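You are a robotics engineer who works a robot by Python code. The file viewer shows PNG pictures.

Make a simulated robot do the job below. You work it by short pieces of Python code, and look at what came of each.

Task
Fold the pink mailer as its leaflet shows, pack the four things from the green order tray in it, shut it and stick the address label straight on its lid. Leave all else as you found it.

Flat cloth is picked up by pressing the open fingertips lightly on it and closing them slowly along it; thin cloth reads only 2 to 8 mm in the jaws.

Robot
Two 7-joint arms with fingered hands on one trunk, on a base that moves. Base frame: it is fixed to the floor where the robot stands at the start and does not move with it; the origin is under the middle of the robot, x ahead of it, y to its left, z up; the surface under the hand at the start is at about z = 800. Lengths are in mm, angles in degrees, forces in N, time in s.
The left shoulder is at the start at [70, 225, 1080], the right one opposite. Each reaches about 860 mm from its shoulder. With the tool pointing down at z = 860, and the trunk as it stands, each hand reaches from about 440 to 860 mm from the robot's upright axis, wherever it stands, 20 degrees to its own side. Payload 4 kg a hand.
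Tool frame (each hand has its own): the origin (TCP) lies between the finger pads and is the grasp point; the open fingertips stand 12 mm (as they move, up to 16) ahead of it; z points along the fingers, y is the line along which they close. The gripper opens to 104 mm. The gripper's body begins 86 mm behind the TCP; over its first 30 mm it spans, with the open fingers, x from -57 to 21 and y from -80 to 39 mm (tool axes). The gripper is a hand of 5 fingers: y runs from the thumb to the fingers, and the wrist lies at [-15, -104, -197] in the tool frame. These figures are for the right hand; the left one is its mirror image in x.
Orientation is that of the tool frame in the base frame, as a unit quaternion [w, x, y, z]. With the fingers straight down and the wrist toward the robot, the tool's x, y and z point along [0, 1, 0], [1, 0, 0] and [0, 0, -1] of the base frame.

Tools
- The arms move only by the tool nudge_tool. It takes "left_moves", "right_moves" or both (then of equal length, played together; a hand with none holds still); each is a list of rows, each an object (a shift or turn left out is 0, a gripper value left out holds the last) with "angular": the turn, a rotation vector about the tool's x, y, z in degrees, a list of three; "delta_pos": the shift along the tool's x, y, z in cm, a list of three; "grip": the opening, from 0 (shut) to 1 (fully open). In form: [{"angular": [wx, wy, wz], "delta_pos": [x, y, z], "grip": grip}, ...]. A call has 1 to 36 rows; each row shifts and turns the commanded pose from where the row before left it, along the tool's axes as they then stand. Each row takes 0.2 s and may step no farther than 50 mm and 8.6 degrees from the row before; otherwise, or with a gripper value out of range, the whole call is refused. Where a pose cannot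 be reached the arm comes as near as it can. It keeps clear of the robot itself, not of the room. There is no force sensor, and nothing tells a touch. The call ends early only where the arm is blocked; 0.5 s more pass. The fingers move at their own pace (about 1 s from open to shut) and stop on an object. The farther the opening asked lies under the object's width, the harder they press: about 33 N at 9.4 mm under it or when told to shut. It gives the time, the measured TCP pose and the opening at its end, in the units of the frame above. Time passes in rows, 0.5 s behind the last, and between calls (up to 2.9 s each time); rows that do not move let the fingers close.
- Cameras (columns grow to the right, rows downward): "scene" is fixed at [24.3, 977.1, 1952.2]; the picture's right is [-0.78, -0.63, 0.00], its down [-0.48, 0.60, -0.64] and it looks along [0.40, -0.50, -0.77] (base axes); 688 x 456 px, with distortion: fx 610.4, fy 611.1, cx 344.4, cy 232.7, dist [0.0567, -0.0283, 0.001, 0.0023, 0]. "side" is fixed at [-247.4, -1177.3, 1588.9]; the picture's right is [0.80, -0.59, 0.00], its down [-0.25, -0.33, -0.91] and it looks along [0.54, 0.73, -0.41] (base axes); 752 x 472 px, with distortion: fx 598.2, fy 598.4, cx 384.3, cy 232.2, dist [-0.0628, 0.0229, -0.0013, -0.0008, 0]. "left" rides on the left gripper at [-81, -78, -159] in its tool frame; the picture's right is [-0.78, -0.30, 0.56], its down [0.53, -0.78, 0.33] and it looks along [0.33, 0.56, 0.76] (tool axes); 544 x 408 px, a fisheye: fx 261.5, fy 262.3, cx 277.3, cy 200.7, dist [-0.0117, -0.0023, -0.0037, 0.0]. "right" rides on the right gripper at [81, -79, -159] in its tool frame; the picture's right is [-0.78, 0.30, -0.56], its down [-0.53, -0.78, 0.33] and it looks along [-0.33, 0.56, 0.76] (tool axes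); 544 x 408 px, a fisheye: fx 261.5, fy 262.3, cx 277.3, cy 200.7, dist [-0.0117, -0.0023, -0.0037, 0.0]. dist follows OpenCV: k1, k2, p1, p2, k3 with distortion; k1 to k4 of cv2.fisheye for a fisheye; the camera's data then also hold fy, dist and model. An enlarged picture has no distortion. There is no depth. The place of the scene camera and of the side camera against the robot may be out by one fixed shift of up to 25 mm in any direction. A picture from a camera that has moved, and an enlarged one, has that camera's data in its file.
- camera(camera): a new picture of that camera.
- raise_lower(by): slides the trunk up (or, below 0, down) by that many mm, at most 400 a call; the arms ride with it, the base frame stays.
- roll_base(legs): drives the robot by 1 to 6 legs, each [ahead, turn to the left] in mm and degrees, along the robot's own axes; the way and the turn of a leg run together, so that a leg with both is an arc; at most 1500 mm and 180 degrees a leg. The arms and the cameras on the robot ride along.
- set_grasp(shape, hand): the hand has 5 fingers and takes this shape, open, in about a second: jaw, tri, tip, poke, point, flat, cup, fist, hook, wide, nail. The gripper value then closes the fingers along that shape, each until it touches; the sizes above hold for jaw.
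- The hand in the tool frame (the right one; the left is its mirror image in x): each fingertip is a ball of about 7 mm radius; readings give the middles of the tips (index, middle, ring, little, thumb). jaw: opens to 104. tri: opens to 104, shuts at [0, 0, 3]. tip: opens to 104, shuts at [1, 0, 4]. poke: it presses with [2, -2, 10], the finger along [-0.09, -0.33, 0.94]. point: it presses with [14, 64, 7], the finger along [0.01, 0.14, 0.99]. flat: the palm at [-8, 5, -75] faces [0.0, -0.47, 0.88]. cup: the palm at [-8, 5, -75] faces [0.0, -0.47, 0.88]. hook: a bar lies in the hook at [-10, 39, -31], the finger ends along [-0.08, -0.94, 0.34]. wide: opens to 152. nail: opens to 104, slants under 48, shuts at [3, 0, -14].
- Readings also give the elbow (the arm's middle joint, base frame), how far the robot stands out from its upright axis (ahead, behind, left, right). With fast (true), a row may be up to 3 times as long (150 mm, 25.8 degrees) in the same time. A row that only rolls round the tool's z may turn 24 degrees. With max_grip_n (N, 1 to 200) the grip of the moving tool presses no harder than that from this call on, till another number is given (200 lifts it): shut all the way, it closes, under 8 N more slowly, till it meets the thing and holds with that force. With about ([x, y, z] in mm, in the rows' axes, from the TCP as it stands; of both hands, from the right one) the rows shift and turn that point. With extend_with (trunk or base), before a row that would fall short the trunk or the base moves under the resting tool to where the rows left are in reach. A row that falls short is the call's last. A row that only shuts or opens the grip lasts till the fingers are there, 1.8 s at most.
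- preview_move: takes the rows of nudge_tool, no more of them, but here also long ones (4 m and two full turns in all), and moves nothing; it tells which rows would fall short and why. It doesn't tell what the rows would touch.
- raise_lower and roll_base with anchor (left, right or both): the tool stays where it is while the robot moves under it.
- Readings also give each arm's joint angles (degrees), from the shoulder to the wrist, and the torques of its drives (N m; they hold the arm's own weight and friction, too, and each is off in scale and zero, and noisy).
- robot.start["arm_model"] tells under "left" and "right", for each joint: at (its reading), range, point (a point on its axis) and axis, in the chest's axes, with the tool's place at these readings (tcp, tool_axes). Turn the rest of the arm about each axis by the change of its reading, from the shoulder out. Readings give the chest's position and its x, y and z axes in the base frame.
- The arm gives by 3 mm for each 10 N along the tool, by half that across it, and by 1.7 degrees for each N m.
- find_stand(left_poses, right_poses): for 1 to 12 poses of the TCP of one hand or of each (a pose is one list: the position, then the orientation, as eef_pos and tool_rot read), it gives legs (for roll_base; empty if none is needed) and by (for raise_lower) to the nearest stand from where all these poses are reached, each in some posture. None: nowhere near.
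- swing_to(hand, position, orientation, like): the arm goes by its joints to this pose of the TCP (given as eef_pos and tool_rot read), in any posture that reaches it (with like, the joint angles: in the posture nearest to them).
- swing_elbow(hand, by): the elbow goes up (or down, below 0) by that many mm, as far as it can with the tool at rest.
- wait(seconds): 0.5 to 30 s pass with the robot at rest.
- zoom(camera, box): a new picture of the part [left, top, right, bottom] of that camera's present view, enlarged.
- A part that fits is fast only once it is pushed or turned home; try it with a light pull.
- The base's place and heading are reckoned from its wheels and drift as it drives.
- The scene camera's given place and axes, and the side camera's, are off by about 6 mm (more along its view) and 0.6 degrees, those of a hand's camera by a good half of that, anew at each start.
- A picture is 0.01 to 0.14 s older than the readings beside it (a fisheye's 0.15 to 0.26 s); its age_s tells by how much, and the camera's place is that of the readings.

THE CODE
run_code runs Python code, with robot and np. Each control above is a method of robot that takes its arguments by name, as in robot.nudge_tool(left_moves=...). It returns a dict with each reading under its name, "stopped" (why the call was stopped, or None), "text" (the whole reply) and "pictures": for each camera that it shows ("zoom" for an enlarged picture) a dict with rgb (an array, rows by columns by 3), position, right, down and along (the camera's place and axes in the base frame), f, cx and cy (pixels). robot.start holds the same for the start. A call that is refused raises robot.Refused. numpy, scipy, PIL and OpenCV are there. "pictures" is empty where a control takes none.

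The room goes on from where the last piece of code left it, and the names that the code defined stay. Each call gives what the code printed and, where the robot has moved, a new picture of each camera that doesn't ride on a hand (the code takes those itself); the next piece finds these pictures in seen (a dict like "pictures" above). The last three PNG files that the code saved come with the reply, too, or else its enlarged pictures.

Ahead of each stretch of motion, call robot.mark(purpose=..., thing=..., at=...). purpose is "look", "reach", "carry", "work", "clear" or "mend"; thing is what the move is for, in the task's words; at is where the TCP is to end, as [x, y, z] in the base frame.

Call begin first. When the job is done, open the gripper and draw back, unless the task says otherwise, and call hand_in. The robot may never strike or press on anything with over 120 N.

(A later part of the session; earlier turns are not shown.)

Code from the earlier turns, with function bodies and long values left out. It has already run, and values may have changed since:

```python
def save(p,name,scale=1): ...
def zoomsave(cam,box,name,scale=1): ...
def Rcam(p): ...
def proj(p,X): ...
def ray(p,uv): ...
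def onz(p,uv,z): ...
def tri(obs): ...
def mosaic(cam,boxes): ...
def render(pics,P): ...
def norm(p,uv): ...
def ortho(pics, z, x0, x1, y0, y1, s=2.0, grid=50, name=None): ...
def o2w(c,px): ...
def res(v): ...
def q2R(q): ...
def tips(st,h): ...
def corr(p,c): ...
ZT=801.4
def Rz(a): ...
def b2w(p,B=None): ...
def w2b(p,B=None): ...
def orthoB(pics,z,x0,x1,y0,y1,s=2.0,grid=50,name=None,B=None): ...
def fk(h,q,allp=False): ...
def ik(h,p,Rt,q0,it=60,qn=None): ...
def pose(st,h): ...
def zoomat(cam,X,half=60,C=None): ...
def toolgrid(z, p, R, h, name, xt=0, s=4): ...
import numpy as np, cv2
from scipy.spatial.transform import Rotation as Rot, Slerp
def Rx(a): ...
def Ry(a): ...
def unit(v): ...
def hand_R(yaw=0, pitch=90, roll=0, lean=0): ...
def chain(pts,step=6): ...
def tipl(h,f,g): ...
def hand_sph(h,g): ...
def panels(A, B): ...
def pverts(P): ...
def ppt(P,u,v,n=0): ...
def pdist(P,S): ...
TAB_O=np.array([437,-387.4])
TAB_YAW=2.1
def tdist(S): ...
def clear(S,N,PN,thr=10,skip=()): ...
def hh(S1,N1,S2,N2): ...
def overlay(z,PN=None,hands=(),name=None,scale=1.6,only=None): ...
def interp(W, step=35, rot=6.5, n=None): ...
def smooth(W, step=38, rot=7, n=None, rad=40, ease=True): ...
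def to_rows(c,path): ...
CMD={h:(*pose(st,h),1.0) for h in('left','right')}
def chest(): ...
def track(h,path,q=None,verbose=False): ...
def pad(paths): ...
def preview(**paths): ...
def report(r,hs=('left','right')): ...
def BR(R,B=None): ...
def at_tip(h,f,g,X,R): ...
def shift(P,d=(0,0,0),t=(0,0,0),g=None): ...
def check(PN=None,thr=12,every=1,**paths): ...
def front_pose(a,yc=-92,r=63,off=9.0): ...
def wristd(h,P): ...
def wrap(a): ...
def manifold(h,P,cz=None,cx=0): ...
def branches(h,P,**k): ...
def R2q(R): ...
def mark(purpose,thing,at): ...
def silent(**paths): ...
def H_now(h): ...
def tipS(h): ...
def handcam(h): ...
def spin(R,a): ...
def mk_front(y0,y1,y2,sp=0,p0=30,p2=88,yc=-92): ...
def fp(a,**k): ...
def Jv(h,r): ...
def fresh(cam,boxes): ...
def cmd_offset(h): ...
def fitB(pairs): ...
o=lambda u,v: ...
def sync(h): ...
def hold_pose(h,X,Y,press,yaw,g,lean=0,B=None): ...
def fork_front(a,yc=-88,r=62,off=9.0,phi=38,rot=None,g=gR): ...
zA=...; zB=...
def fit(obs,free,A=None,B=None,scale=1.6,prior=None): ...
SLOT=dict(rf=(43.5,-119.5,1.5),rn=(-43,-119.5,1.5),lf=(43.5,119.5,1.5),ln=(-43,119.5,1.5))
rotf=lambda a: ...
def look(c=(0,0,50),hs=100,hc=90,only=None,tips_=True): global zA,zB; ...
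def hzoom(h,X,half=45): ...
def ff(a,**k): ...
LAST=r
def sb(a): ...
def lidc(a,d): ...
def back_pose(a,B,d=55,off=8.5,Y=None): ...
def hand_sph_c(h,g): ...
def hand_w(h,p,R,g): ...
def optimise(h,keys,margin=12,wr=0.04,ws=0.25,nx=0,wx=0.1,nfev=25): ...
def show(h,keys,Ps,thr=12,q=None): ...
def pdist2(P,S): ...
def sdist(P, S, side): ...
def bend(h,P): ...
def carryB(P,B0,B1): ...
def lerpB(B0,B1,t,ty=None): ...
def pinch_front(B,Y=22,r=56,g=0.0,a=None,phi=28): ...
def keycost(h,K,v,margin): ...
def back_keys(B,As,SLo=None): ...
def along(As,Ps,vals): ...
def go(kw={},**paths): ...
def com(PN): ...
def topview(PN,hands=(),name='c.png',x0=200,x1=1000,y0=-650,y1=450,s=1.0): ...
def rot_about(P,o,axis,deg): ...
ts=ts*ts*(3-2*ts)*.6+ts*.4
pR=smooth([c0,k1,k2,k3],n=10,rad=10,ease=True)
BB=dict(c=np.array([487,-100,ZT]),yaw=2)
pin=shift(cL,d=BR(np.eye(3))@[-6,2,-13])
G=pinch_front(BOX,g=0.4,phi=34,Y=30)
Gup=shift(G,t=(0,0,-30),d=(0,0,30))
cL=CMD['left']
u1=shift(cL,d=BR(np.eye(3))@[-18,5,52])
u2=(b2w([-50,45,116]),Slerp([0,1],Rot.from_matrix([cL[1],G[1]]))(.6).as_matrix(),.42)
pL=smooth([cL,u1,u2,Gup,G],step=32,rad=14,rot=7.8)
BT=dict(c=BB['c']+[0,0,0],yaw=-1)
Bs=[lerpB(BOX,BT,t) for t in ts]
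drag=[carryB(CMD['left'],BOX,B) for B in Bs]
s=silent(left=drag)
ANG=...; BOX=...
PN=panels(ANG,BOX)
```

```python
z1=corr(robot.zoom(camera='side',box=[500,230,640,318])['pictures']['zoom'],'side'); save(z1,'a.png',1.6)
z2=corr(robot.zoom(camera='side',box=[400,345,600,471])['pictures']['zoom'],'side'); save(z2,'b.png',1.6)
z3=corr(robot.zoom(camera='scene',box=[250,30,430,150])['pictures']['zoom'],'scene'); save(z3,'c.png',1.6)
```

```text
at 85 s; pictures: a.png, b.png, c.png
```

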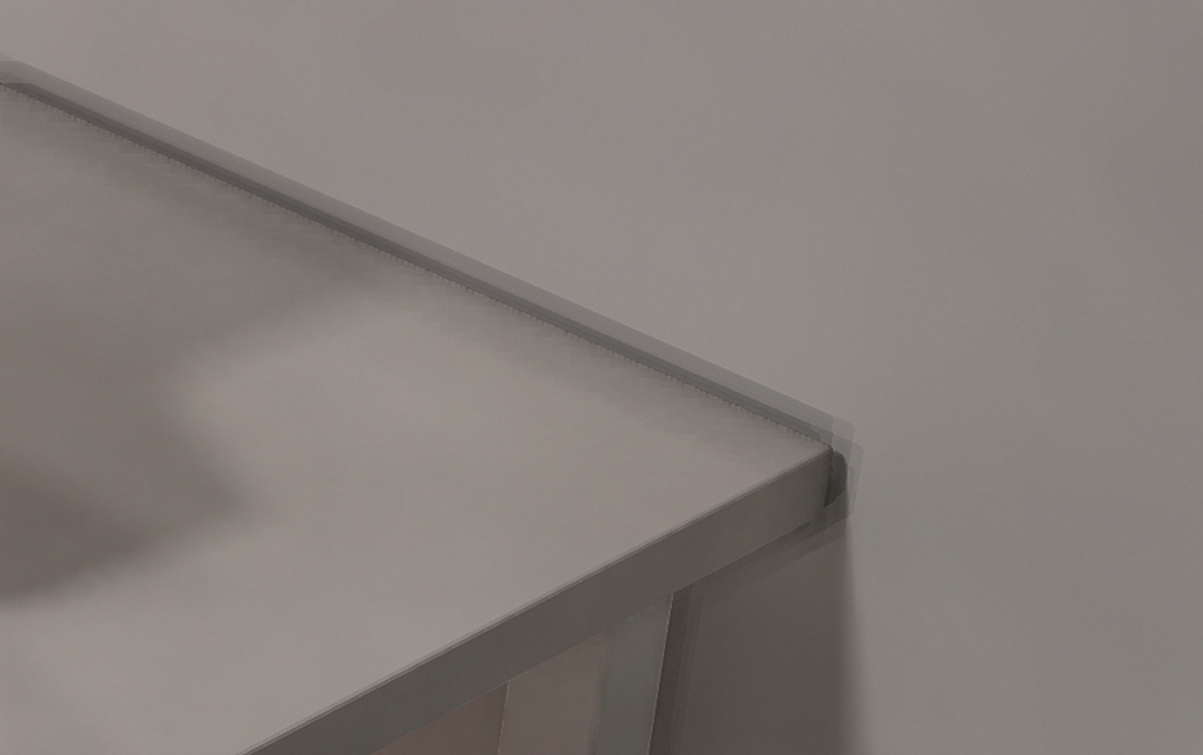

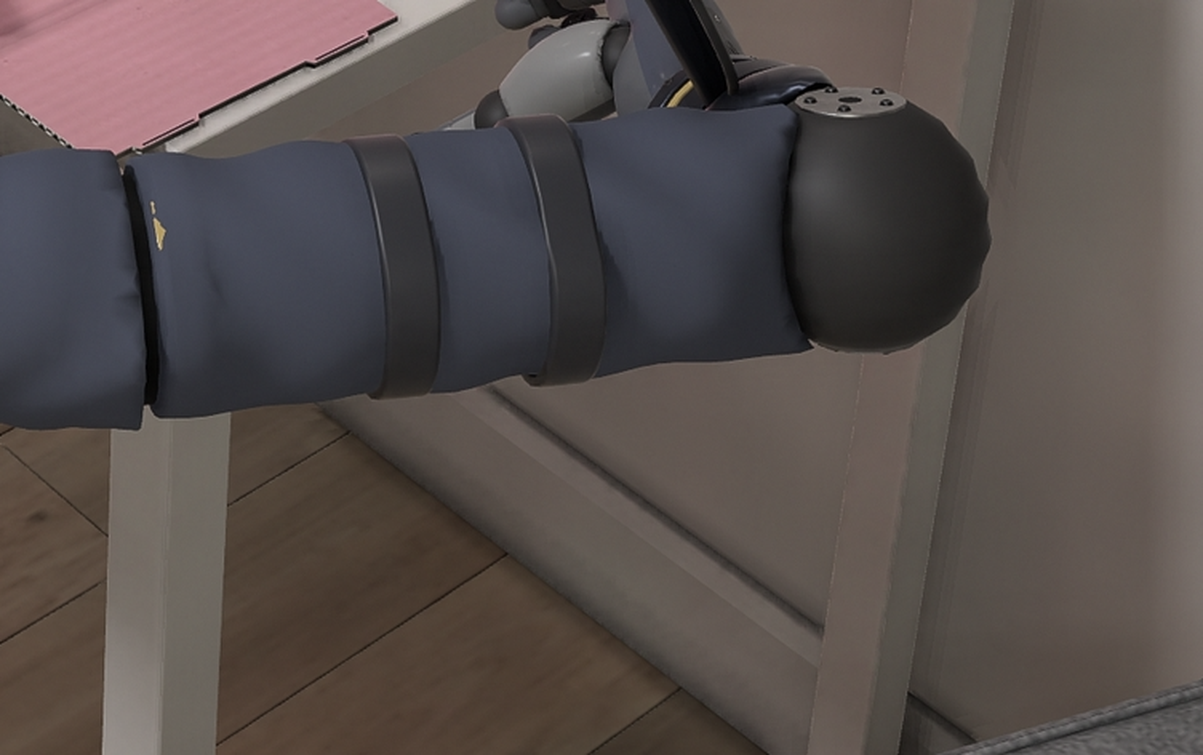

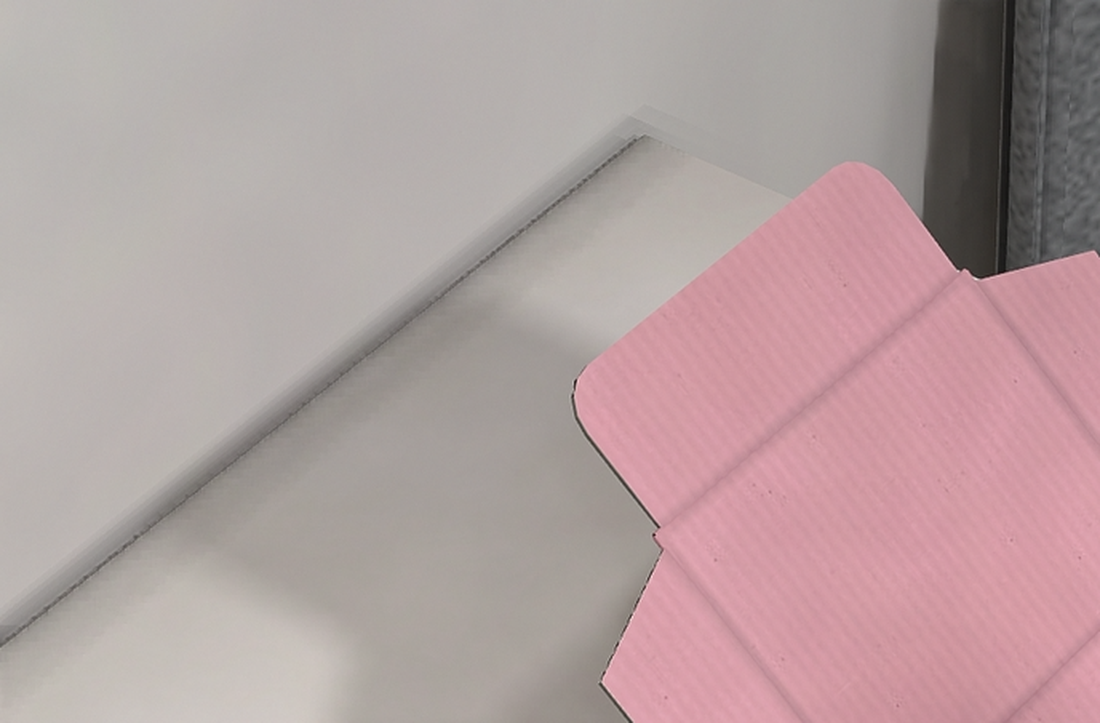

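```python
import inspect
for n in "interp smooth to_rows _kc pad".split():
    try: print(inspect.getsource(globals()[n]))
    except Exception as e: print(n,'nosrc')
look((60,0,30),hs=150,hc=150)
p=robot.camera(camera='scene')['pictures']['scene']; save(p,'c.png',2)
print(LAST['text'])
```

```text
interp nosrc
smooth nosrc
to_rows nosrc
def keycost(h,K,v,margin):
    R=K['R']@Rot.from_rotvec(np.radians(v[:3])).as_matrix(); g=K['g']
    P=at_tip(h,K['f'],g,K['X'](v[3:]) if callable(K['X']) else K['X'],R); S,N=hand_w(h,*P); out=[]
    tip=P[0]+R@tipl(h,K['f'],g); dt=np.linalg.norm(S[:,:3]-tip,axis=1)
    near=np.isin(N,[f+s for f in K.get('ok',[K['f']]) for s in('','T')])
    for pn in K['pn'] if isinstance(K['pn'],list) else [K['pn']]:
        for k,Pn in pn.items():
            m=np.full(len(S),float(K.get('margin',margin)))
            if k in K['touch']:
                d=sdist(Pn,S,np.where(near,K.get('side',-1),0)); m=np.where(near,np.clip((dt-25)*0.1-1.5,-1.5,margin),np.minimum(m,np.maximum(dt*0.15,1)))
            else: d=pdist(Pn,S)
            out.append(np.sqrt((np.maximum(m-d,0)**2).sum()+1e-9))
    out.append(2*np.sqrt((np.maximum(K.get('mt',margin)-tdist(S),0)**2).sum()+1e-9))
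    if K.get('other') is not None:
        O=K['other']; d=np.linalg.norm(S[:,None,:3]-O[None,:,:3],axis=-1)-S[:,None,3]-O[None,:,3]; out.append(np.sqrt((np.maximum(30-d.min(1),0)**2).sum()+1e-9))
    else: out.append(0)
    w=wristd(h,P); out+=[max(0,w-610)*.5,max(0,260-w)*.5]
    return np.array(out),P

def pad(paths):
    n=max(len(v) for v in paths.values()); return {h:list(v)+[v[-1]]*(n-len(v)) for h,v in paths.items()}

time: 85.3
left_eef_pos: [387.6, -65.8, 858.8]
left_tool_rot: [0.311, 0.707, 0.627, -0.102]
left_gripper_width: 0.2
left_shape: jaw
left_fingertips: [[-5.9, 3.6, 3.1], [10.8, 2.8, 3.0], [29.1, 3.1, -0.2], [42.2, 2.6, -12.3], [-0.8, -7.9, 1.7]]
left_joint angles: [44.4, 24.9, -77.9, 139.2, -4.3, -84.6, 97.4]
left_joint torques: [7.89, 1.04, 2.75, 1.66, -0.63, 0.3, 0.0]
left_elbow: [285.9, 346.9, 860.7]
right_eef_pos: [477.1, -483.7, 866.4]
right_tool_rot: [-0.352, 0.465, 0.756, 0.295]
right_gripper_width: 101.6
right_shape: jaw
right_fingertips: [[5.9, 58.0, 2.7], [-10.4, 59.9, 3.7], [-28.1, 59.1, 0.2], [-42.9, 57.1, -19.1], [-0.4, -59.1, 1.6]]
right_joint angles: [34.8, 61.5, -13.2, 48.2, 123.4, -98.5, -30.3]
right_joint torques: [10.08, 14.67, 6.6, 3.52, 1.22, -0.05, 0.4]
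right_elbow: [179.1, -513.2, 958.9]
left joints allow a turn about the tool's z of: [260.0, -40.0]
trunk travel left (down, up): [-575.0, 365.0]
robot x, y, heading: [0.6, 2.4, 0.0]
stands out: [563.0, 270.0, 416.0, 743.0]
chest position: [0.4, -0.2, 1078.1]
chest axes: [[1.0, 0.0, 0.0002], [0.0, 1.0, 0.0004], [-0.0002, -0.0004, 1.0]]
at 85 s; pictures: a.png, b.png, c.png
```

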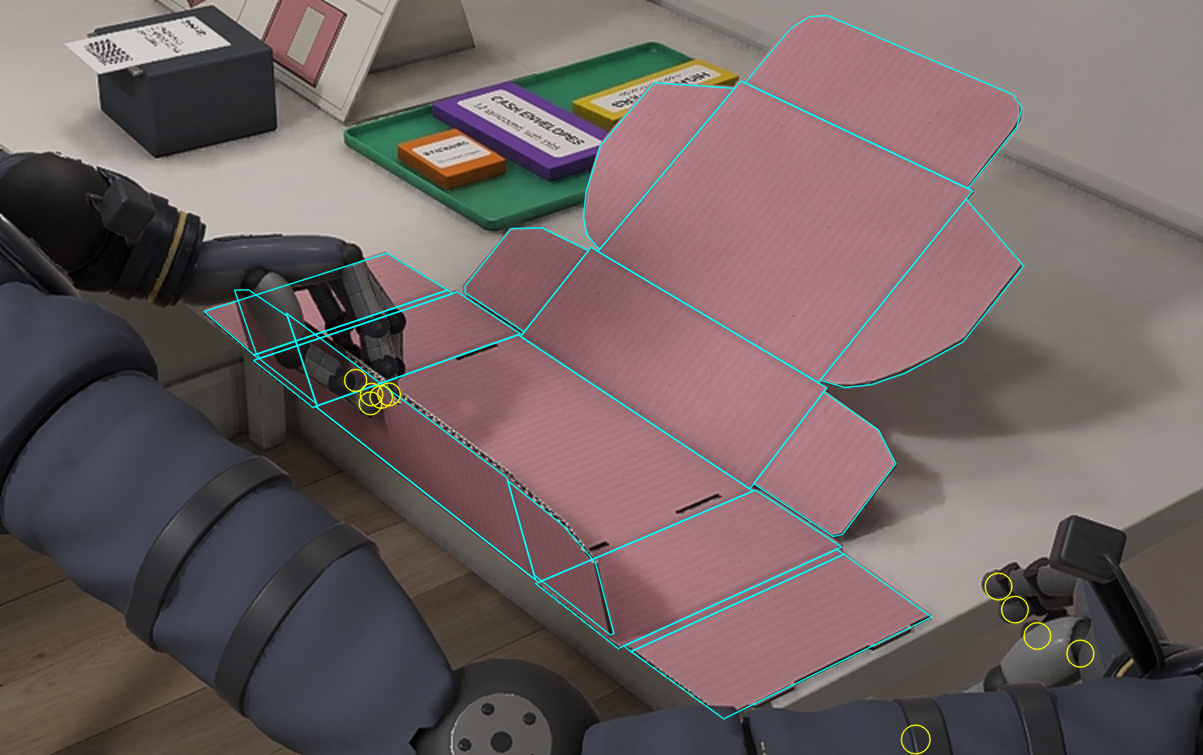

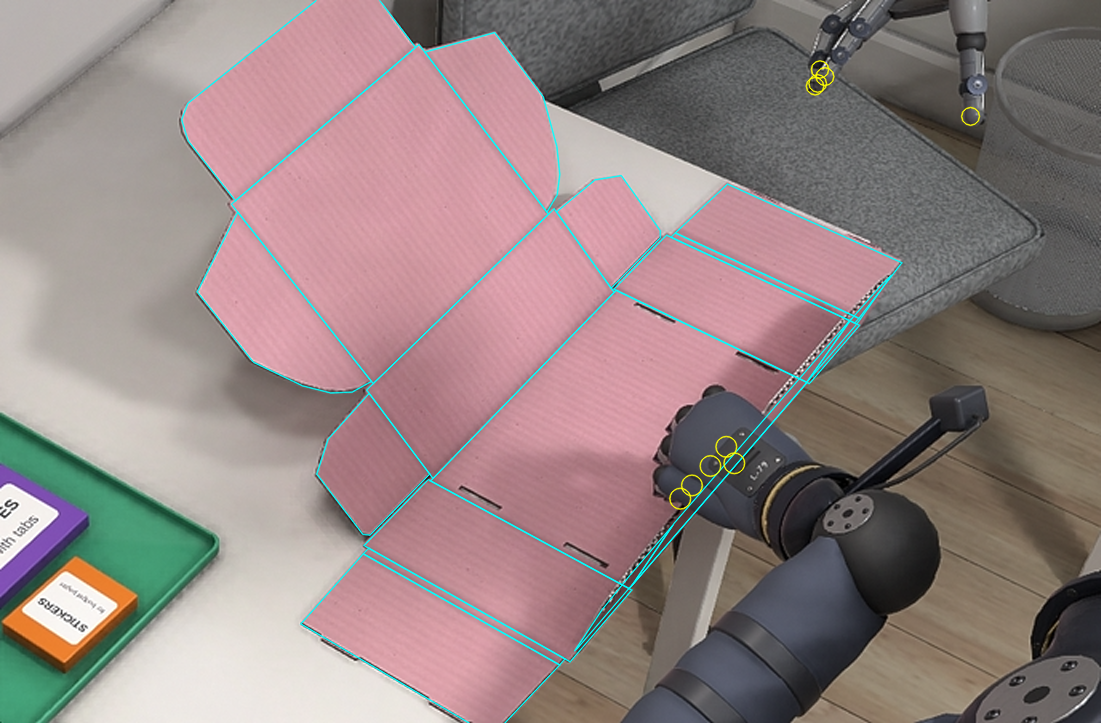

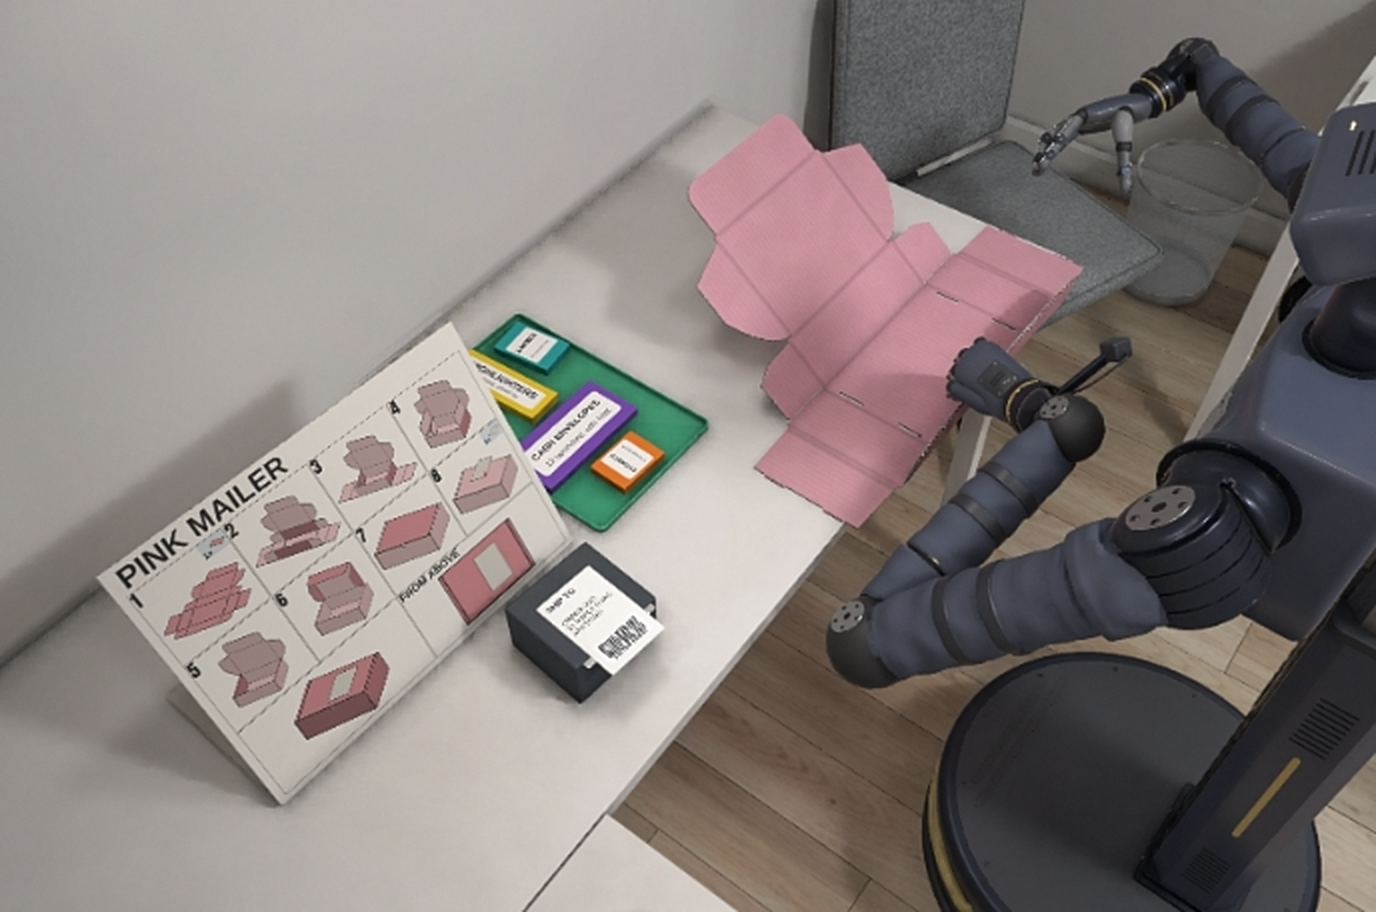

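```python
z=robot.zoom(camera='scene',box=[190,170,290,236])['pictures']['zoom']; save(z,'a.png',1.6)
z=robot.zoom(camera='scene',box=[60,240,170,313])['pictures']['zoom']; save(z,'b.png',1.6)
z=robot.zoom(camera='scene',box=[40,150,300,410])['pictures']['zoom']; save(z,'c.png',2.2)
```

```text
at 85 s; pictures: a.png, b.png, c.png
```

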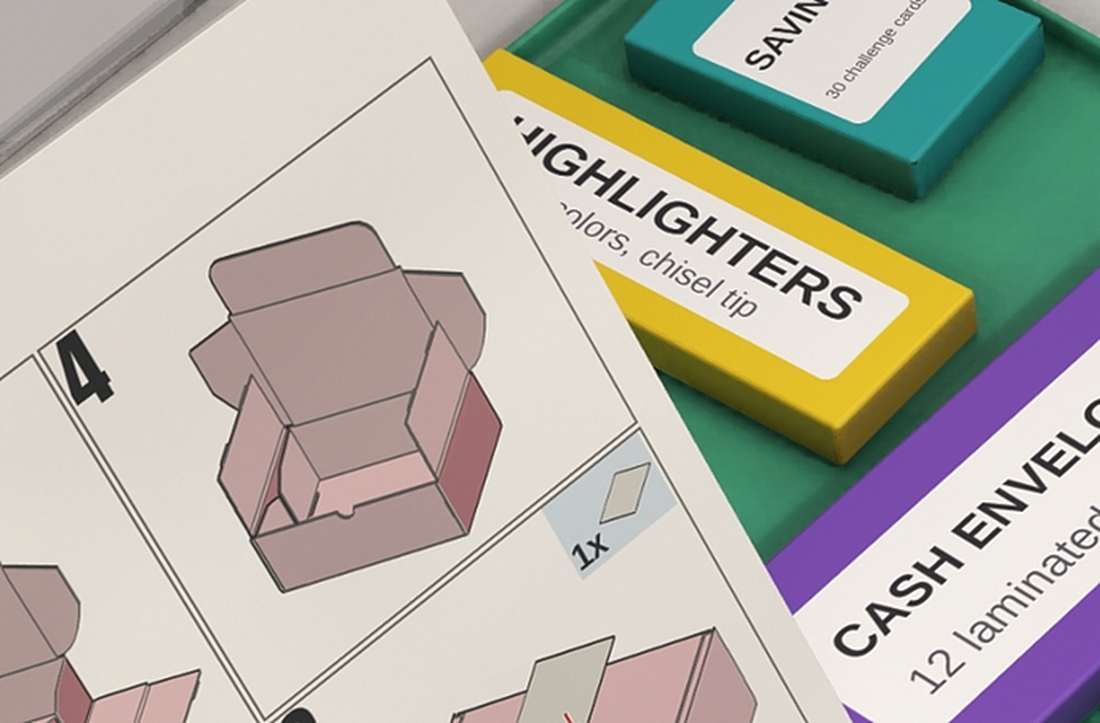

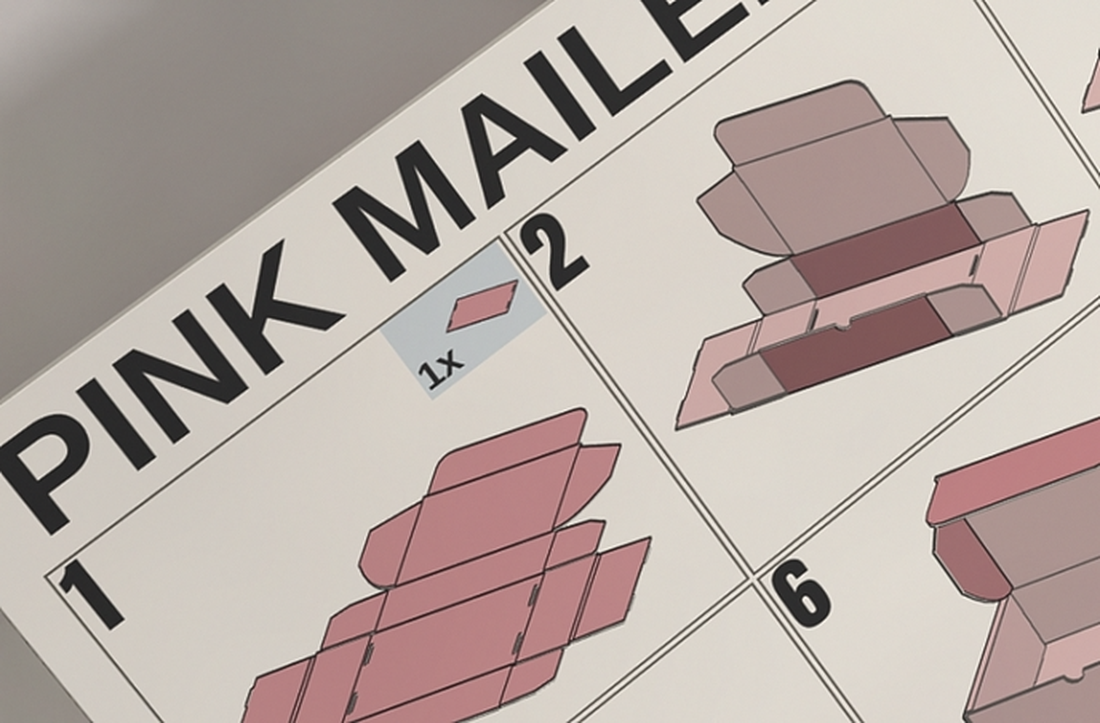

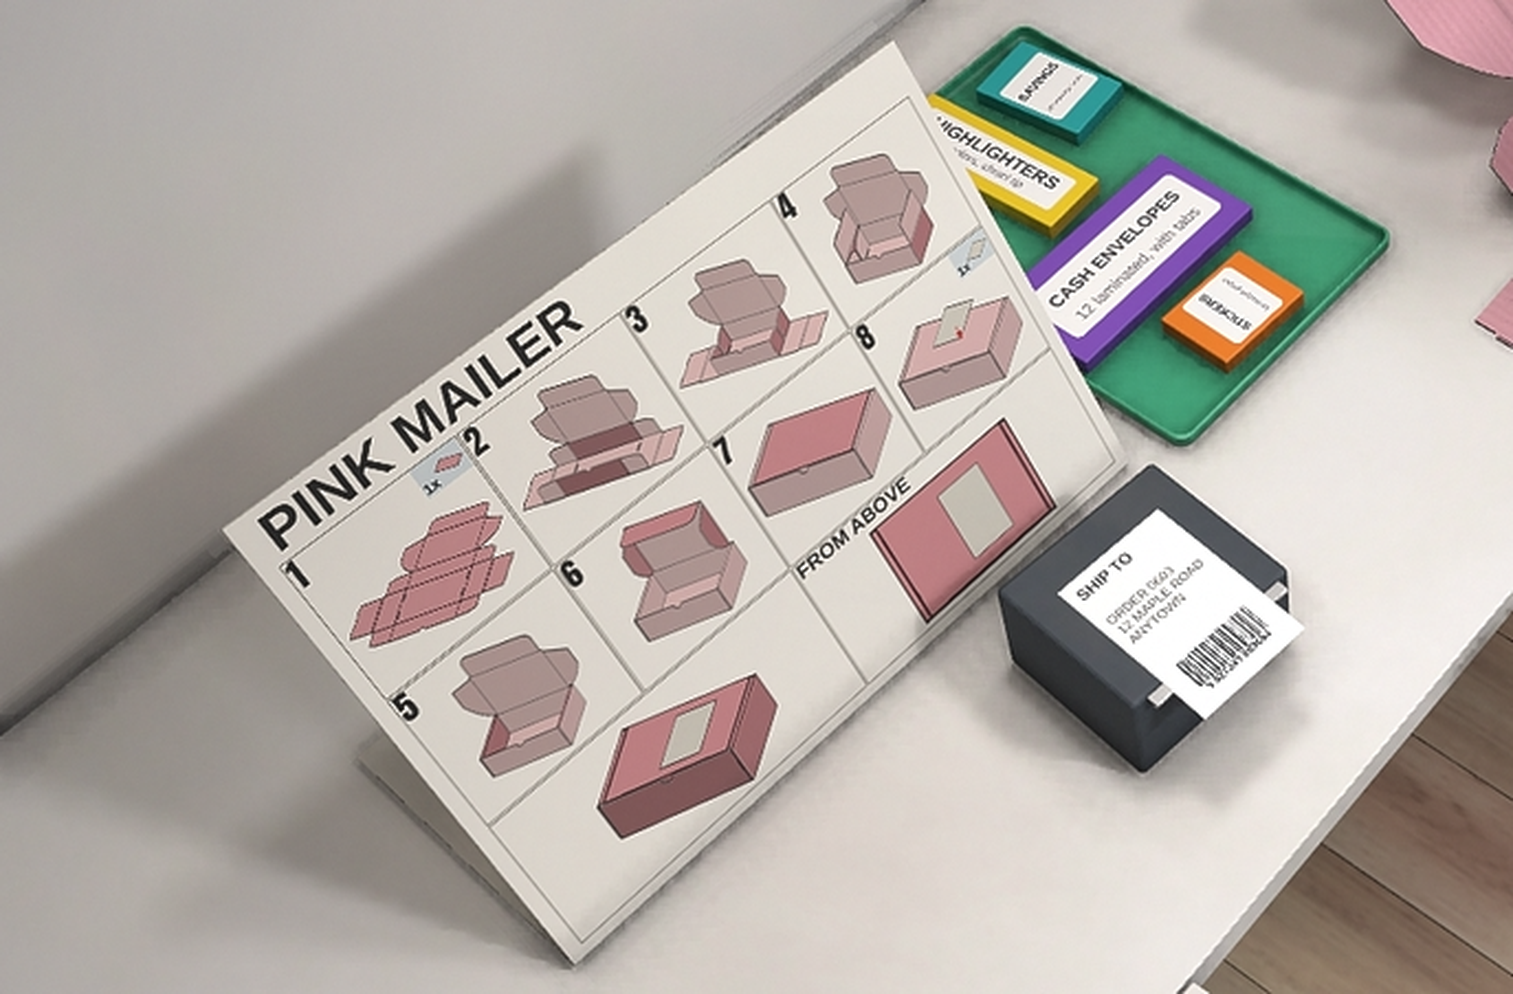

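```python
B0=dict(c=np.zeros(3),yaw=0)
pn=panels({**ANG,'f':0,'b':0,'lid':0,'orr':0},B0)
for k in pn: print(k,np.round(pverts(pn[k])[:,:2],1).tolist())
for fa,ba in((72,64),(80,72),(90,90)):
    pn=panels({**ANG,'f':fa,'b':ba,'efr':90,'ebr':90},B0)
    print(fa,ba); print(' efr',np.round(pverts(pn['efr']),0).tolist()); print(' ebr',np.round(pverts(pn['ebr']),0).tolist())
za=zoomat('side',ppt(panels(ANG,BOX)['ebr'],0,0,0)*0+pverts(panels(ANG,BOX)['ebr']).mean(0),35)
zb=zoomat('scene',pverts(panels(ANG,BOX)['ebl']).mean(0),35)
overlay(za,panels(ANG,BOX),[],'a.png'); overlay(zb,panels(ANG,BOX),[],'b.png')
try:
    import mujoco; print('mujoco',mujoco.__version__)
except Exception as e: print(e)
```

```text
base [[-81.0, -125.5], [81.0, -125.5], [81.0, 125.5], [-81.0, 125.5]]
f [[-81.0, -122.5], [-81.0, 122.5], [-159.5, 122.5], [-159.5, -122.5]]
b [[81.0, 122.5], [81.0, -122.5], [160.0, -122.5], [160.0, 122.5]]
efl [[-85.0, 122.5], [-157.0, 122.5], [-154.0, 174.5], [-142.0, 200.0], [-89.0, 200.0], [-85.0, 195.5]]
efr [[-85.0, -122.5], [-157.0, -122.5], [-154.0, -174.5], [-142.0, -200.0], [-89.0, -200.0], [-85.0, -195.5]]
ebr [[85.0, -122.5], [157.0, -122.5], [154.0, -174.5], [142.0, -200.0], [89.0, -200.0], [85.0, -195.5]]
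ebl [[85.0, 122.5], [157.0, 122.5], [154.0, 174.5], [142.0, 200.0], [89.0, 200.0], [85.0, 195.5]]
lid [[160.0, 114.5], [160.0, -114.5], [319.0, -114.5], [319.0, 114.5]]
wr [[162.0, -114.5], [312.0, -114.5], [289.0, -183.5], [228.0, -183.5], [193.0, -163.5], [176.0, -148.5], [166.0, -133.5]]
wl [[162.0, 114.5], [312.0, 114.5], [289.0, 183.5], [228.0, 183.5], [193.0, 163.5], [176.0, 148.5], [166.0, 133.5]]
tk [[319.0, 110.0], [319.0, -110.0], [371.0, -110.0], [385.0, -103.0], [391.0, -90.0], [391.0, 90.0], [385.0, 103.0], [371.0, 110.0]]
ol [[-83.0, 125.5], [83.0, 125.5], [83.0, 204.0], [-83.0, 204.0]]
brl [[-79.0, 204.0], [79.0, 204.0], [79.0, 210.5], [-79.0, 210.5]]
il [[-79.0, 210.5], [79.0, 210.5], [76.0, 287.0], [-76.0, 287.0]]
or [[83.0, -125.5], [-83.0, -125.5], [-83.0, -204.0], [83.0, -204.0]]
brr [[79.0, -204.0], [-79.0, -204.0], [-79.0, -210.5], [79.0, -210.5]]
ir [[79.0, -210.5], [-79.0, -210.5], [-76.0, -287.0], [76.0, -287.0]]
72 64
 efr [[-82.0, -122.0, 5.0], [-104.0, -122.0, 74.0], [-54.0, -123.0, 87.0], [-26.0, -123.0, 83.0], [-10.0, -123.0, 33.0], [-13.0, -123.0, 28.0]]
 ebr [[83.0, -122.0, 5.0], [114.0, -122.0, 70.0], [66.0, -123.0, 90.0], [38.0, -123.0, 90.0], [15.0, -123.0, 43.0], [17.0, -123.0, 37.0]]
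80 72
 efr [[-82.0, -122.0, 5.0], [-94.0, -122.0, 76.0], [-42.0, -122.0, 82.0], [-15.0, -122.0, 75.0], [-6.0, -122.0, 23.0], [-10.0, -122.0, 18.0]]
 ebr [[82.0, -122.0, 5.0], [104.0, -122.0, 74.0], [54.0, -123.0, 87.0], [26.0, -123.0, 83.0], [10.0, -123.0, 33.0], [13.0, -123.0, 28.0]]
90 90
 efr [[-81.0, -122.0, 6.0], [-81.0, -122.0, 78.0], [-29.0, -123.0, 75.0], [-4.0, -123.0, 63.0], [-4.0, -123.0, 10.0], [-8.0, -123.0, 6.0]]
 ebr [[81.0, -122.0, 6.0], [81.0, -122.0, 78.0], [29.0, -123.0, 75.0], [4.0, -123.0, 63.0], [4.0, -123.0, 10.0], [8.0, -123.0, 6.0]]
mujoco 3.10.0
at 85 s; pictures: a.png, b.png
```

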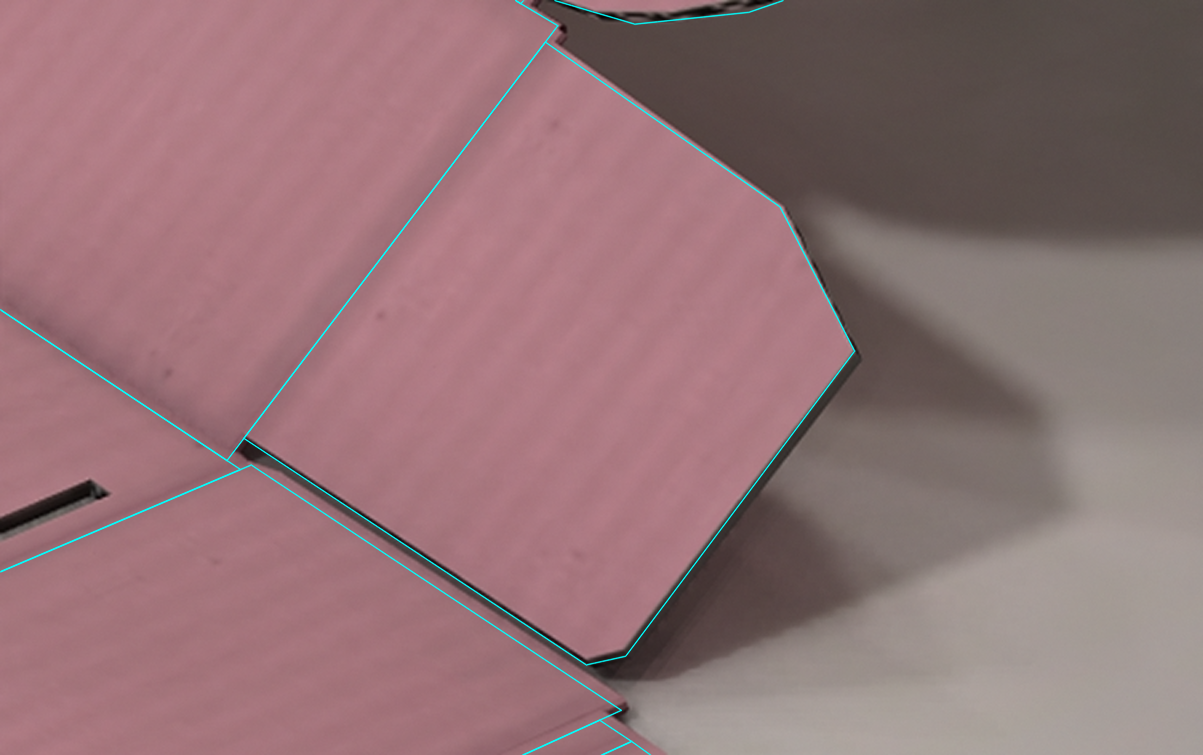

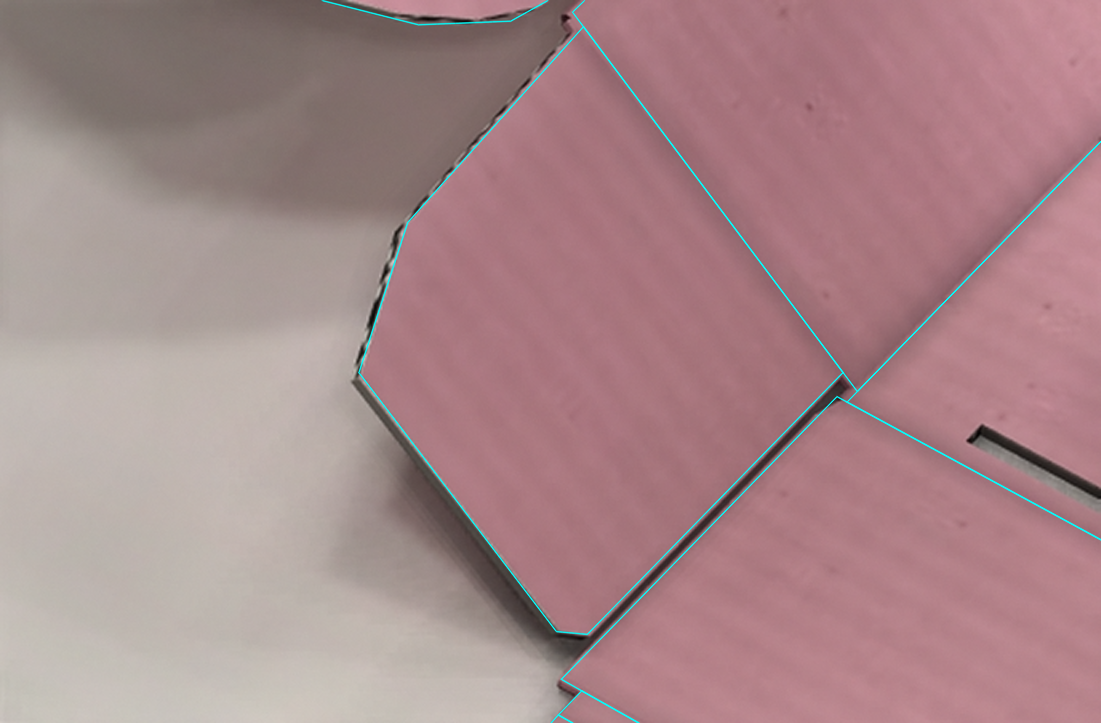

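```python
import mujoco, time
FL=panels({k:0 for k in ANG},dict(c=np.zeros(3),yaw=0))
POLY={k:pverts(FL[k])[:,:2].copy() for k in FL}
# name,parent,joint,point,axis,length
TREE=[('f','base','f',(-81,0),(0,1,0),245),('b','base','b',(81,0),(0,-1,0),245),
('efl','f','efl',(0,122.5),(1,0,0),72),('efr','f','efr',(0,-122.5),(-1,0,0),72),('ebl','b','ebl',(0,122.5),(1,0,0),72),('ebr','b','ebr',(0,-122.5),(-1,0,0),72),
('lid','b','lid',(160,0),(0,-1,0),229),('wl','lid','wl',(0,114.5),(1,0,0),150),('wr','lid','wr',(0,-114.5),(-1,0,0),150),('tk','lid','tk',(319,0),(0,-1,0),220),
('ol','base','ol',(0,125.5),(1,0,0),162),('brl','ol','bl',(0,204),(1,0,0),158),('il','brl','il',(0,210.5),(1,0,0),158),
('or','base','orr',(0,-125.5),(-1,0,0),162),('brr','or','br',(0,-204),(-1,0,0),158),('ir','brr','ir',(0,-210.5),(-1,0,0),158)]
def area(P): return .5*abs(np.dot(P[:,0],np.roll(P[:,1],1))-np.dot(P[:,1],np.roll(P[:,0],1)))
class Sim:
    def __init__(s,mu=.5,muf=.6,mut=.5,T=2.5,free=False,couple=True,nb=4,hands=(),B=None,extra='',dt=.001):
        s.hands=hands; At=sum(area(P) for P in POLY.values()); meshes=''
        def geom(k):
            nonlocal meshes
            P=POLY[k]; V=np.r_[np.c_[P,np.full(len(P),-T/2)],np.c_[P,np.full(len(P),T/2)]]/1000; m=.1*area(P)/At
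            if k in('base','f','b','lid','ol','or','brl','brr'):
                c=V.mean(0); hs=(V.max(0)-V.min(0))/2
                return '<geom name="%s" type="box" pos="%f %f 0" size="%f %f %f" mass="%f" friction="%f" rgba=".9 .6 .7 1"/>'%(k,c[0],c[1],*hs,m,mu)
            meshes+='<mesh name="%s" vertex="%s"/>'%(k,' '.join('%.6f'%x for x in V.ravel()))
            return '<geom name="%s" type="mesh" mesh="%s" mass="%f" friction="%f" rgba=".9 .6 .7 1"/>'%(k,k,m,mu)
        def body(k):
            o=geom(k)
            for n,p,j,pt,ax,L in TREE:
                if p==k: o+='<body name="%s"><joint name="%s" pos="%f %f 0" axis="%d %d %d" range="-60 142" armature="%g" damping="%g"/>%s</body>'%(n,j,pt[0]/1e3,pt[1]/1e3,*ax,2e-5*L/240,.004*L/240,body(n))
            return o
        B=B or dict(c=np.zeros(3),yaw=0); s.B=B
        bd=body('base'); balls=''.join('<body name="m%d" mocap="true" pos="0 0 %f"><geom type="sphere" size=".007" priority="1" friction="%f" contype="2" conaffinity="1"/></body>'%(i,2+i*.1,muf) for i in range(nb))
        hx=''
        for h in hands:
            S,N=hand_sph_c(h,1.)
            hx+='<body name="H%s" pos="0 0 3" gravcomp="1"><freejoint name="H%s"/><inertial pos="0 0 0" mass="1" diaginertia=".01 .01 .01"/>'%(h,h)+''.join('<geom name="%s%d" type="sphere" pos="%f %f %f" size="%f" priority="2" friction="%f" contype="2" conaffinity="5"/>'%(h,i,*(q[:3]/1e3),q[3]/1e3,muf) for i,q in enumerate(S))+'</body>'
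        eq='<equality><joint joint1="bl" joint2="il"/><joint joint1="br" joint2="ir"/></equality>' if couple else ''
        ex=''.join('<exclude body1="%s" body2="%s"/>'%(p,n) for n,p,*_ in TREE)+'<exclude body1="ol" body2="il"/><exclude body1="or" body2="ir"/>'
        xml='''<mujoco><option timestep="%f" integrator="implicitfast" cone="elliptic" impratio="5"/><default><geom solref="0.004 1" solimp=".95 .99 .001" contype="1" conaffinity="1"/></default><asset>%s</asset><worldbody>%s<body name="base" pos="%f %f %f" euler="0 0 %f">%s%s</body>%s%s</worldbody>%s<contact>%s</contact></mujoco>'''%(dt,meshes,extra or '<geom name="table" type="plane" size="2 2 .1" priority="1" friction="%f" contype="5"/>'%mut,B['c'][0]/1e3,B['c'][1]/1e3,(B['c'][2]+T/2)/1e3,B['yaw'],'<freejoint/>' if free else '',bd,balls,hx,eq,ex)
        s.m=mujoco.MjModel.from_xml_string(xml); s.d=mujoco.MjData(s.m)
        s.J=[t[2] for t in TREE]; s.jid=np.array([s.m.joint(j).id for j in s.J]); s.qa=s.m.jnt_qposadr[s.jid]; s.L=np.array([t[5] for t in TREE],float); s.mx=np.zeros(len(TREE)); s.My=.2*s.L/245; s.k0=.01*s.L/230
    def set(s,mx={},ang={}):
        for k,v in mx.items(): s.mx[s.J.index(k)]=v
        s.crease(False)
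        for k in mx: s.d.qpos[s.qa[s.J.index(k)]]=s.m.qpos_spring[s.qa[s.J.index(k)]]
        for k,v in ang.items(): s.d.qpos[s.qa[s.J.index(k)]]=np.radians(v)
        mujoco.mj_forward(s.m,s.d)
    def crease(s,up=True):
        if up: s.mx=np.maximum(s.mx,np.degrees(s.d.qpos[s.qa]))
        ty=s.My/s.k0; rest=np.clip(np.minimum(s.mx-ty,.51*s.mx),0,None); k=np.where(s.mx>ty,s.My/np.maximum(s.mx-rest,1e-6),s.k0)
        s.m.qpos_spring[s.qa]=np.radians(rest); s.m.jnt_stiffness[s.jid]=k*180/np.pi
    def a(s): return dict(zip(s.J,np.degrees(s.d.qpos[s.qa])))
    def show(s,ks='f b efr ebr orr br ir lid'.split()): a=s.a(); return ' '.join('%s %.0f'%(k,a[k]) for k in ks)
    def step(s,n=1,cb=None):
        for i in range(n):
            if i%5==0: s.crease()
            if cb: cb(i/n)
            mujoco.mj_step(s.m,s.d)
    def torque(s,j,t): s.d.qfrc_applied[s.m.joint(j).dofadr[0]]=t
# abstract test: outer wall servoed, inner panel driven by a limited torque
def test(mu,emax,a_path,couple=True,tmax=.35,bmax=140,verbose=False):
    S=Sim(mu=mu,couple=couple); S.set(dict(f=141,b=bmax,efr=emax,ebr=emax,efl=emax,ebl=emax)); S.step(800); out=[]
    a0,r0=0,0
    for a1,r1 in a_path:
        def cb(t):
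            a=S.a(); ta=a0+(a1-a0)*t; tr=r0+(r1-r0)*t
            S.torque('orr',np.clip(.05*(ta-a['orr']),-.6,.6)+(.13 if ta>20 else 0)); q=np.clip(.02*(tr-a['br']-a['ir'])+(.13 if tr>40 else 0),-.2,tmax); S.torque('br',q); S.torque('ir',q)
        S.step(1000,cb); a0,r0=a1,r1; out.append(S.show())
    return out if verbose else out[-1]
t=time.time()
for l in test(.5,135,[(45,0),(90,0),(90,45),(90,70),(90,90),(90,120),(90,150),(90,180)],verbose=True): print(l)
print(time.time()-t)
```

```text
f 71 b 61 efr 69 ebr 69 orr 45 br -0 ir -0 lid -2
f 69 b 58 efr 89 ebr 89 orr 90 br -0 ir -0 lid -2
f 70 b 60 efr 92 ebr 95 orr 89 br 22 ir 22 lid -1
f 71 b 61 efr 95 ebr 101 orr 88 br 32 ir 34 lid -2
f 73 b 63 efr 96 ebr 106 orr 87 br 36 ir 40 lid -2
f 74 b 65 efr 98 ebr 111 orr 87 br 39 ir 42 lid -1
f 75 b 66 efr 98 ebr 115 orr 87 br 41 ir 44 lid -1
f 76 b 68 efr 98 ebr 118 orr 87 br 43 ir 45 lid -1
0.9369115829467773
at 85 s; pictures: none, as the robot has not moved
```

```python
def test(mu,emax,a_path,fh=0,bh=0,couple=True,tmax=.35,bmax=140,verbose=False):
    S=Sim(mu=mu,couple=couple); S.set(dict(f=141,b=bmax,efr=emax,ebr=emax,efl=emax,ebl=emax)); out=[]
    def hold():
        a=S.a(); S.torque('f',np.clip(.05*(fh+1-a['f']),0,.5)); S.torque('b',np.clip(.05*(bh+1-a['b']),0,.5)); return a
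    S.step(800,lambda t:hold()); a0,r0=0,0
    for a1,r1 in a_path:
        def cb(t):
            a=hold(); ta=a0+(a1-a0)*t; tr=r0+(r1-r0)*t
            S.torque('orr',np.clip(.05*(ta-a['orr']),-.6,.6)+(.13 if ta>20 else 0)); q=np.clip(.02*(tr-a['br']-a['ir'])+(.13 if tr>40 else 0),-.2,tmax); S.torque('br',q); S.torque('ir',q)
        S.step(1000,cb); a0,r0=a1,r1; out.append(S.show())
    return out if verbose else out[-1]
direct=[(45,0),(90,0),(90,60),(90,120),(90,180)]
hook=[(0,85),(55,85),(62,118),(80,135),(90,180)]
for mu in(.2,.3,.4,.6):
    for nm,pth in(('direct',direct),('hook',hook)):
        for fh,bh in((0,0),(88,0),(88,78),(88,84)):
            print(mu,nm,fh,bh,test(mu,135,pth,fh,bh))
```

```text
0.2 direct 0 0 f 85 b 85 efr 90 ebr 90 orr 89 br 90 ir 90 lid -0
0.2 direct 88 0 f 88 b 85 efr 90 ebr 90 orr 90 br 90 ir 90 lid -0
0.2 direct 88 78 f 88 b 85 efr 90 ebr 90 orr 90 br 90 ir 90 lid -0
0.2 direct 88 84 f 88 b 85 efr 90 ebr 90 orr 90 br 90 ir 90 lid -0
0.2 hook 0 0 f 85 b 85 efr 89 ebr 89 orr 89 br 90 ir 90 lid -0
0.2 hook 88 0 f 88 b 85 efr 90 ebr 90 orr 90 br 90 ir 90 lid -0
0.2 hook 88 78 f 88 b 85 efr 90 ebr 90 orr 90 br 90 ir 90 lid -0
0.2 hook 88 84 f 88 b 85 efr 90 ebr 90 orr 90 br 90 ir 90 lid -0
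0.3 direct 0 0 f 85 b 85 efr 89 ebr 89 orr 89 br 90 ir 90 lid -0
0.3 direct 88 0 f 88 b 77 efr 89 ebr 123 orr 88 br 46 ir 48 lid -1
0.3 direct 88 78 f 88 b 85 efr 90 ebr 90 orr 89 br 90 ir 90 lid -0
0.3 direct 88 84 f 88 b 85 efr 90 ebr 90 orr 90 br 90 ir 90 lid -0
0.3 hook 0 0 f 85 b 85 efr 89 ebr 90 orr 89 br 90 ir 90 lid -0
0.3 hook 88 0 f 88 b 85 efr 90 ebr 90 orr 89 br 90 ir 90 lid -0
0.3 hook 88 78 f 88 b 85 efr 90 ebr 90 orr 89 br 90 ir 90 lid -0
0.3 hook 88 84 f 88 b 85 efr 90 ebr 90 orr 89 br 90 ir 90 lid -0
0.4 direct 0 0 f 76 b 67 efr 97 ebr 114 orr 87 br 41 ir 44 lid -1
0.4 direct 88 0 f 88 b 68 efr 89 ebr 117 orr 88 br 42 ir 44 lid -1
0.4 direct 88 78 f 88 b 85 efr 90 ebr 90 orr 89 br 90 ir 90 lid -0
0.4 direct 88 84 f 88 b 85 efr 90 ebr 90 orr 90 br 90 ir 90 lid -0
0.4 hook 0 0 f 77 b 76 efr 124 ebr 130 orr 85 br 48 ir 49 lid -1
0.4 hook 88 0 f 88 b 81 efr 89 ebr 137 orr 86 br 49 ir 51 lid -1
0.4 hook 88 78 f 88 b 85 efr 90 ebr 90 orr 89 br 90 ir 90 lid -0
0.4 hook 88 84 f 88 b 85 efr 90 ebr 90 orr 89 br 90 ir 90 lid -0
0.6 direct 0 0 f 73 b 64 efr 99 ebr 110 orr 87 br 39 ir 42 lid -1
0.6 direct 88 0 f 88 b 64 efr 89 ebr 113 orr 88 br 40 ir 42 lid -1
0.6 direct 88 78 f 88 b 84 efr 90 ebr 90 orr 89 br 88 ir 91 lid -0
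0.6 direct 88 84 f 88 b 85 efr 90 ebr 90 orr 90 br 90 ir 90 lid -0
0.6 hook 0 0 f 75 b 72 efr 120 ebr 128 orr 85 br 46 ir 48 lid -1
0.6 hook 88 0 f 88 b 75 efr 89 ebr 134 orr 87 br 47 ir 49 lid -1
0.6 hook 88 78 f 88 b 91 efr 89 ebr 125 orr 86 br 53 ir 55 lid -0
0.6 hook 88 84 f 88 b 91 efr 89 ebr 110 orr 81 br 56 ir 60 lid 0
at 85 s; pictures: none, as the robot has not moved
```

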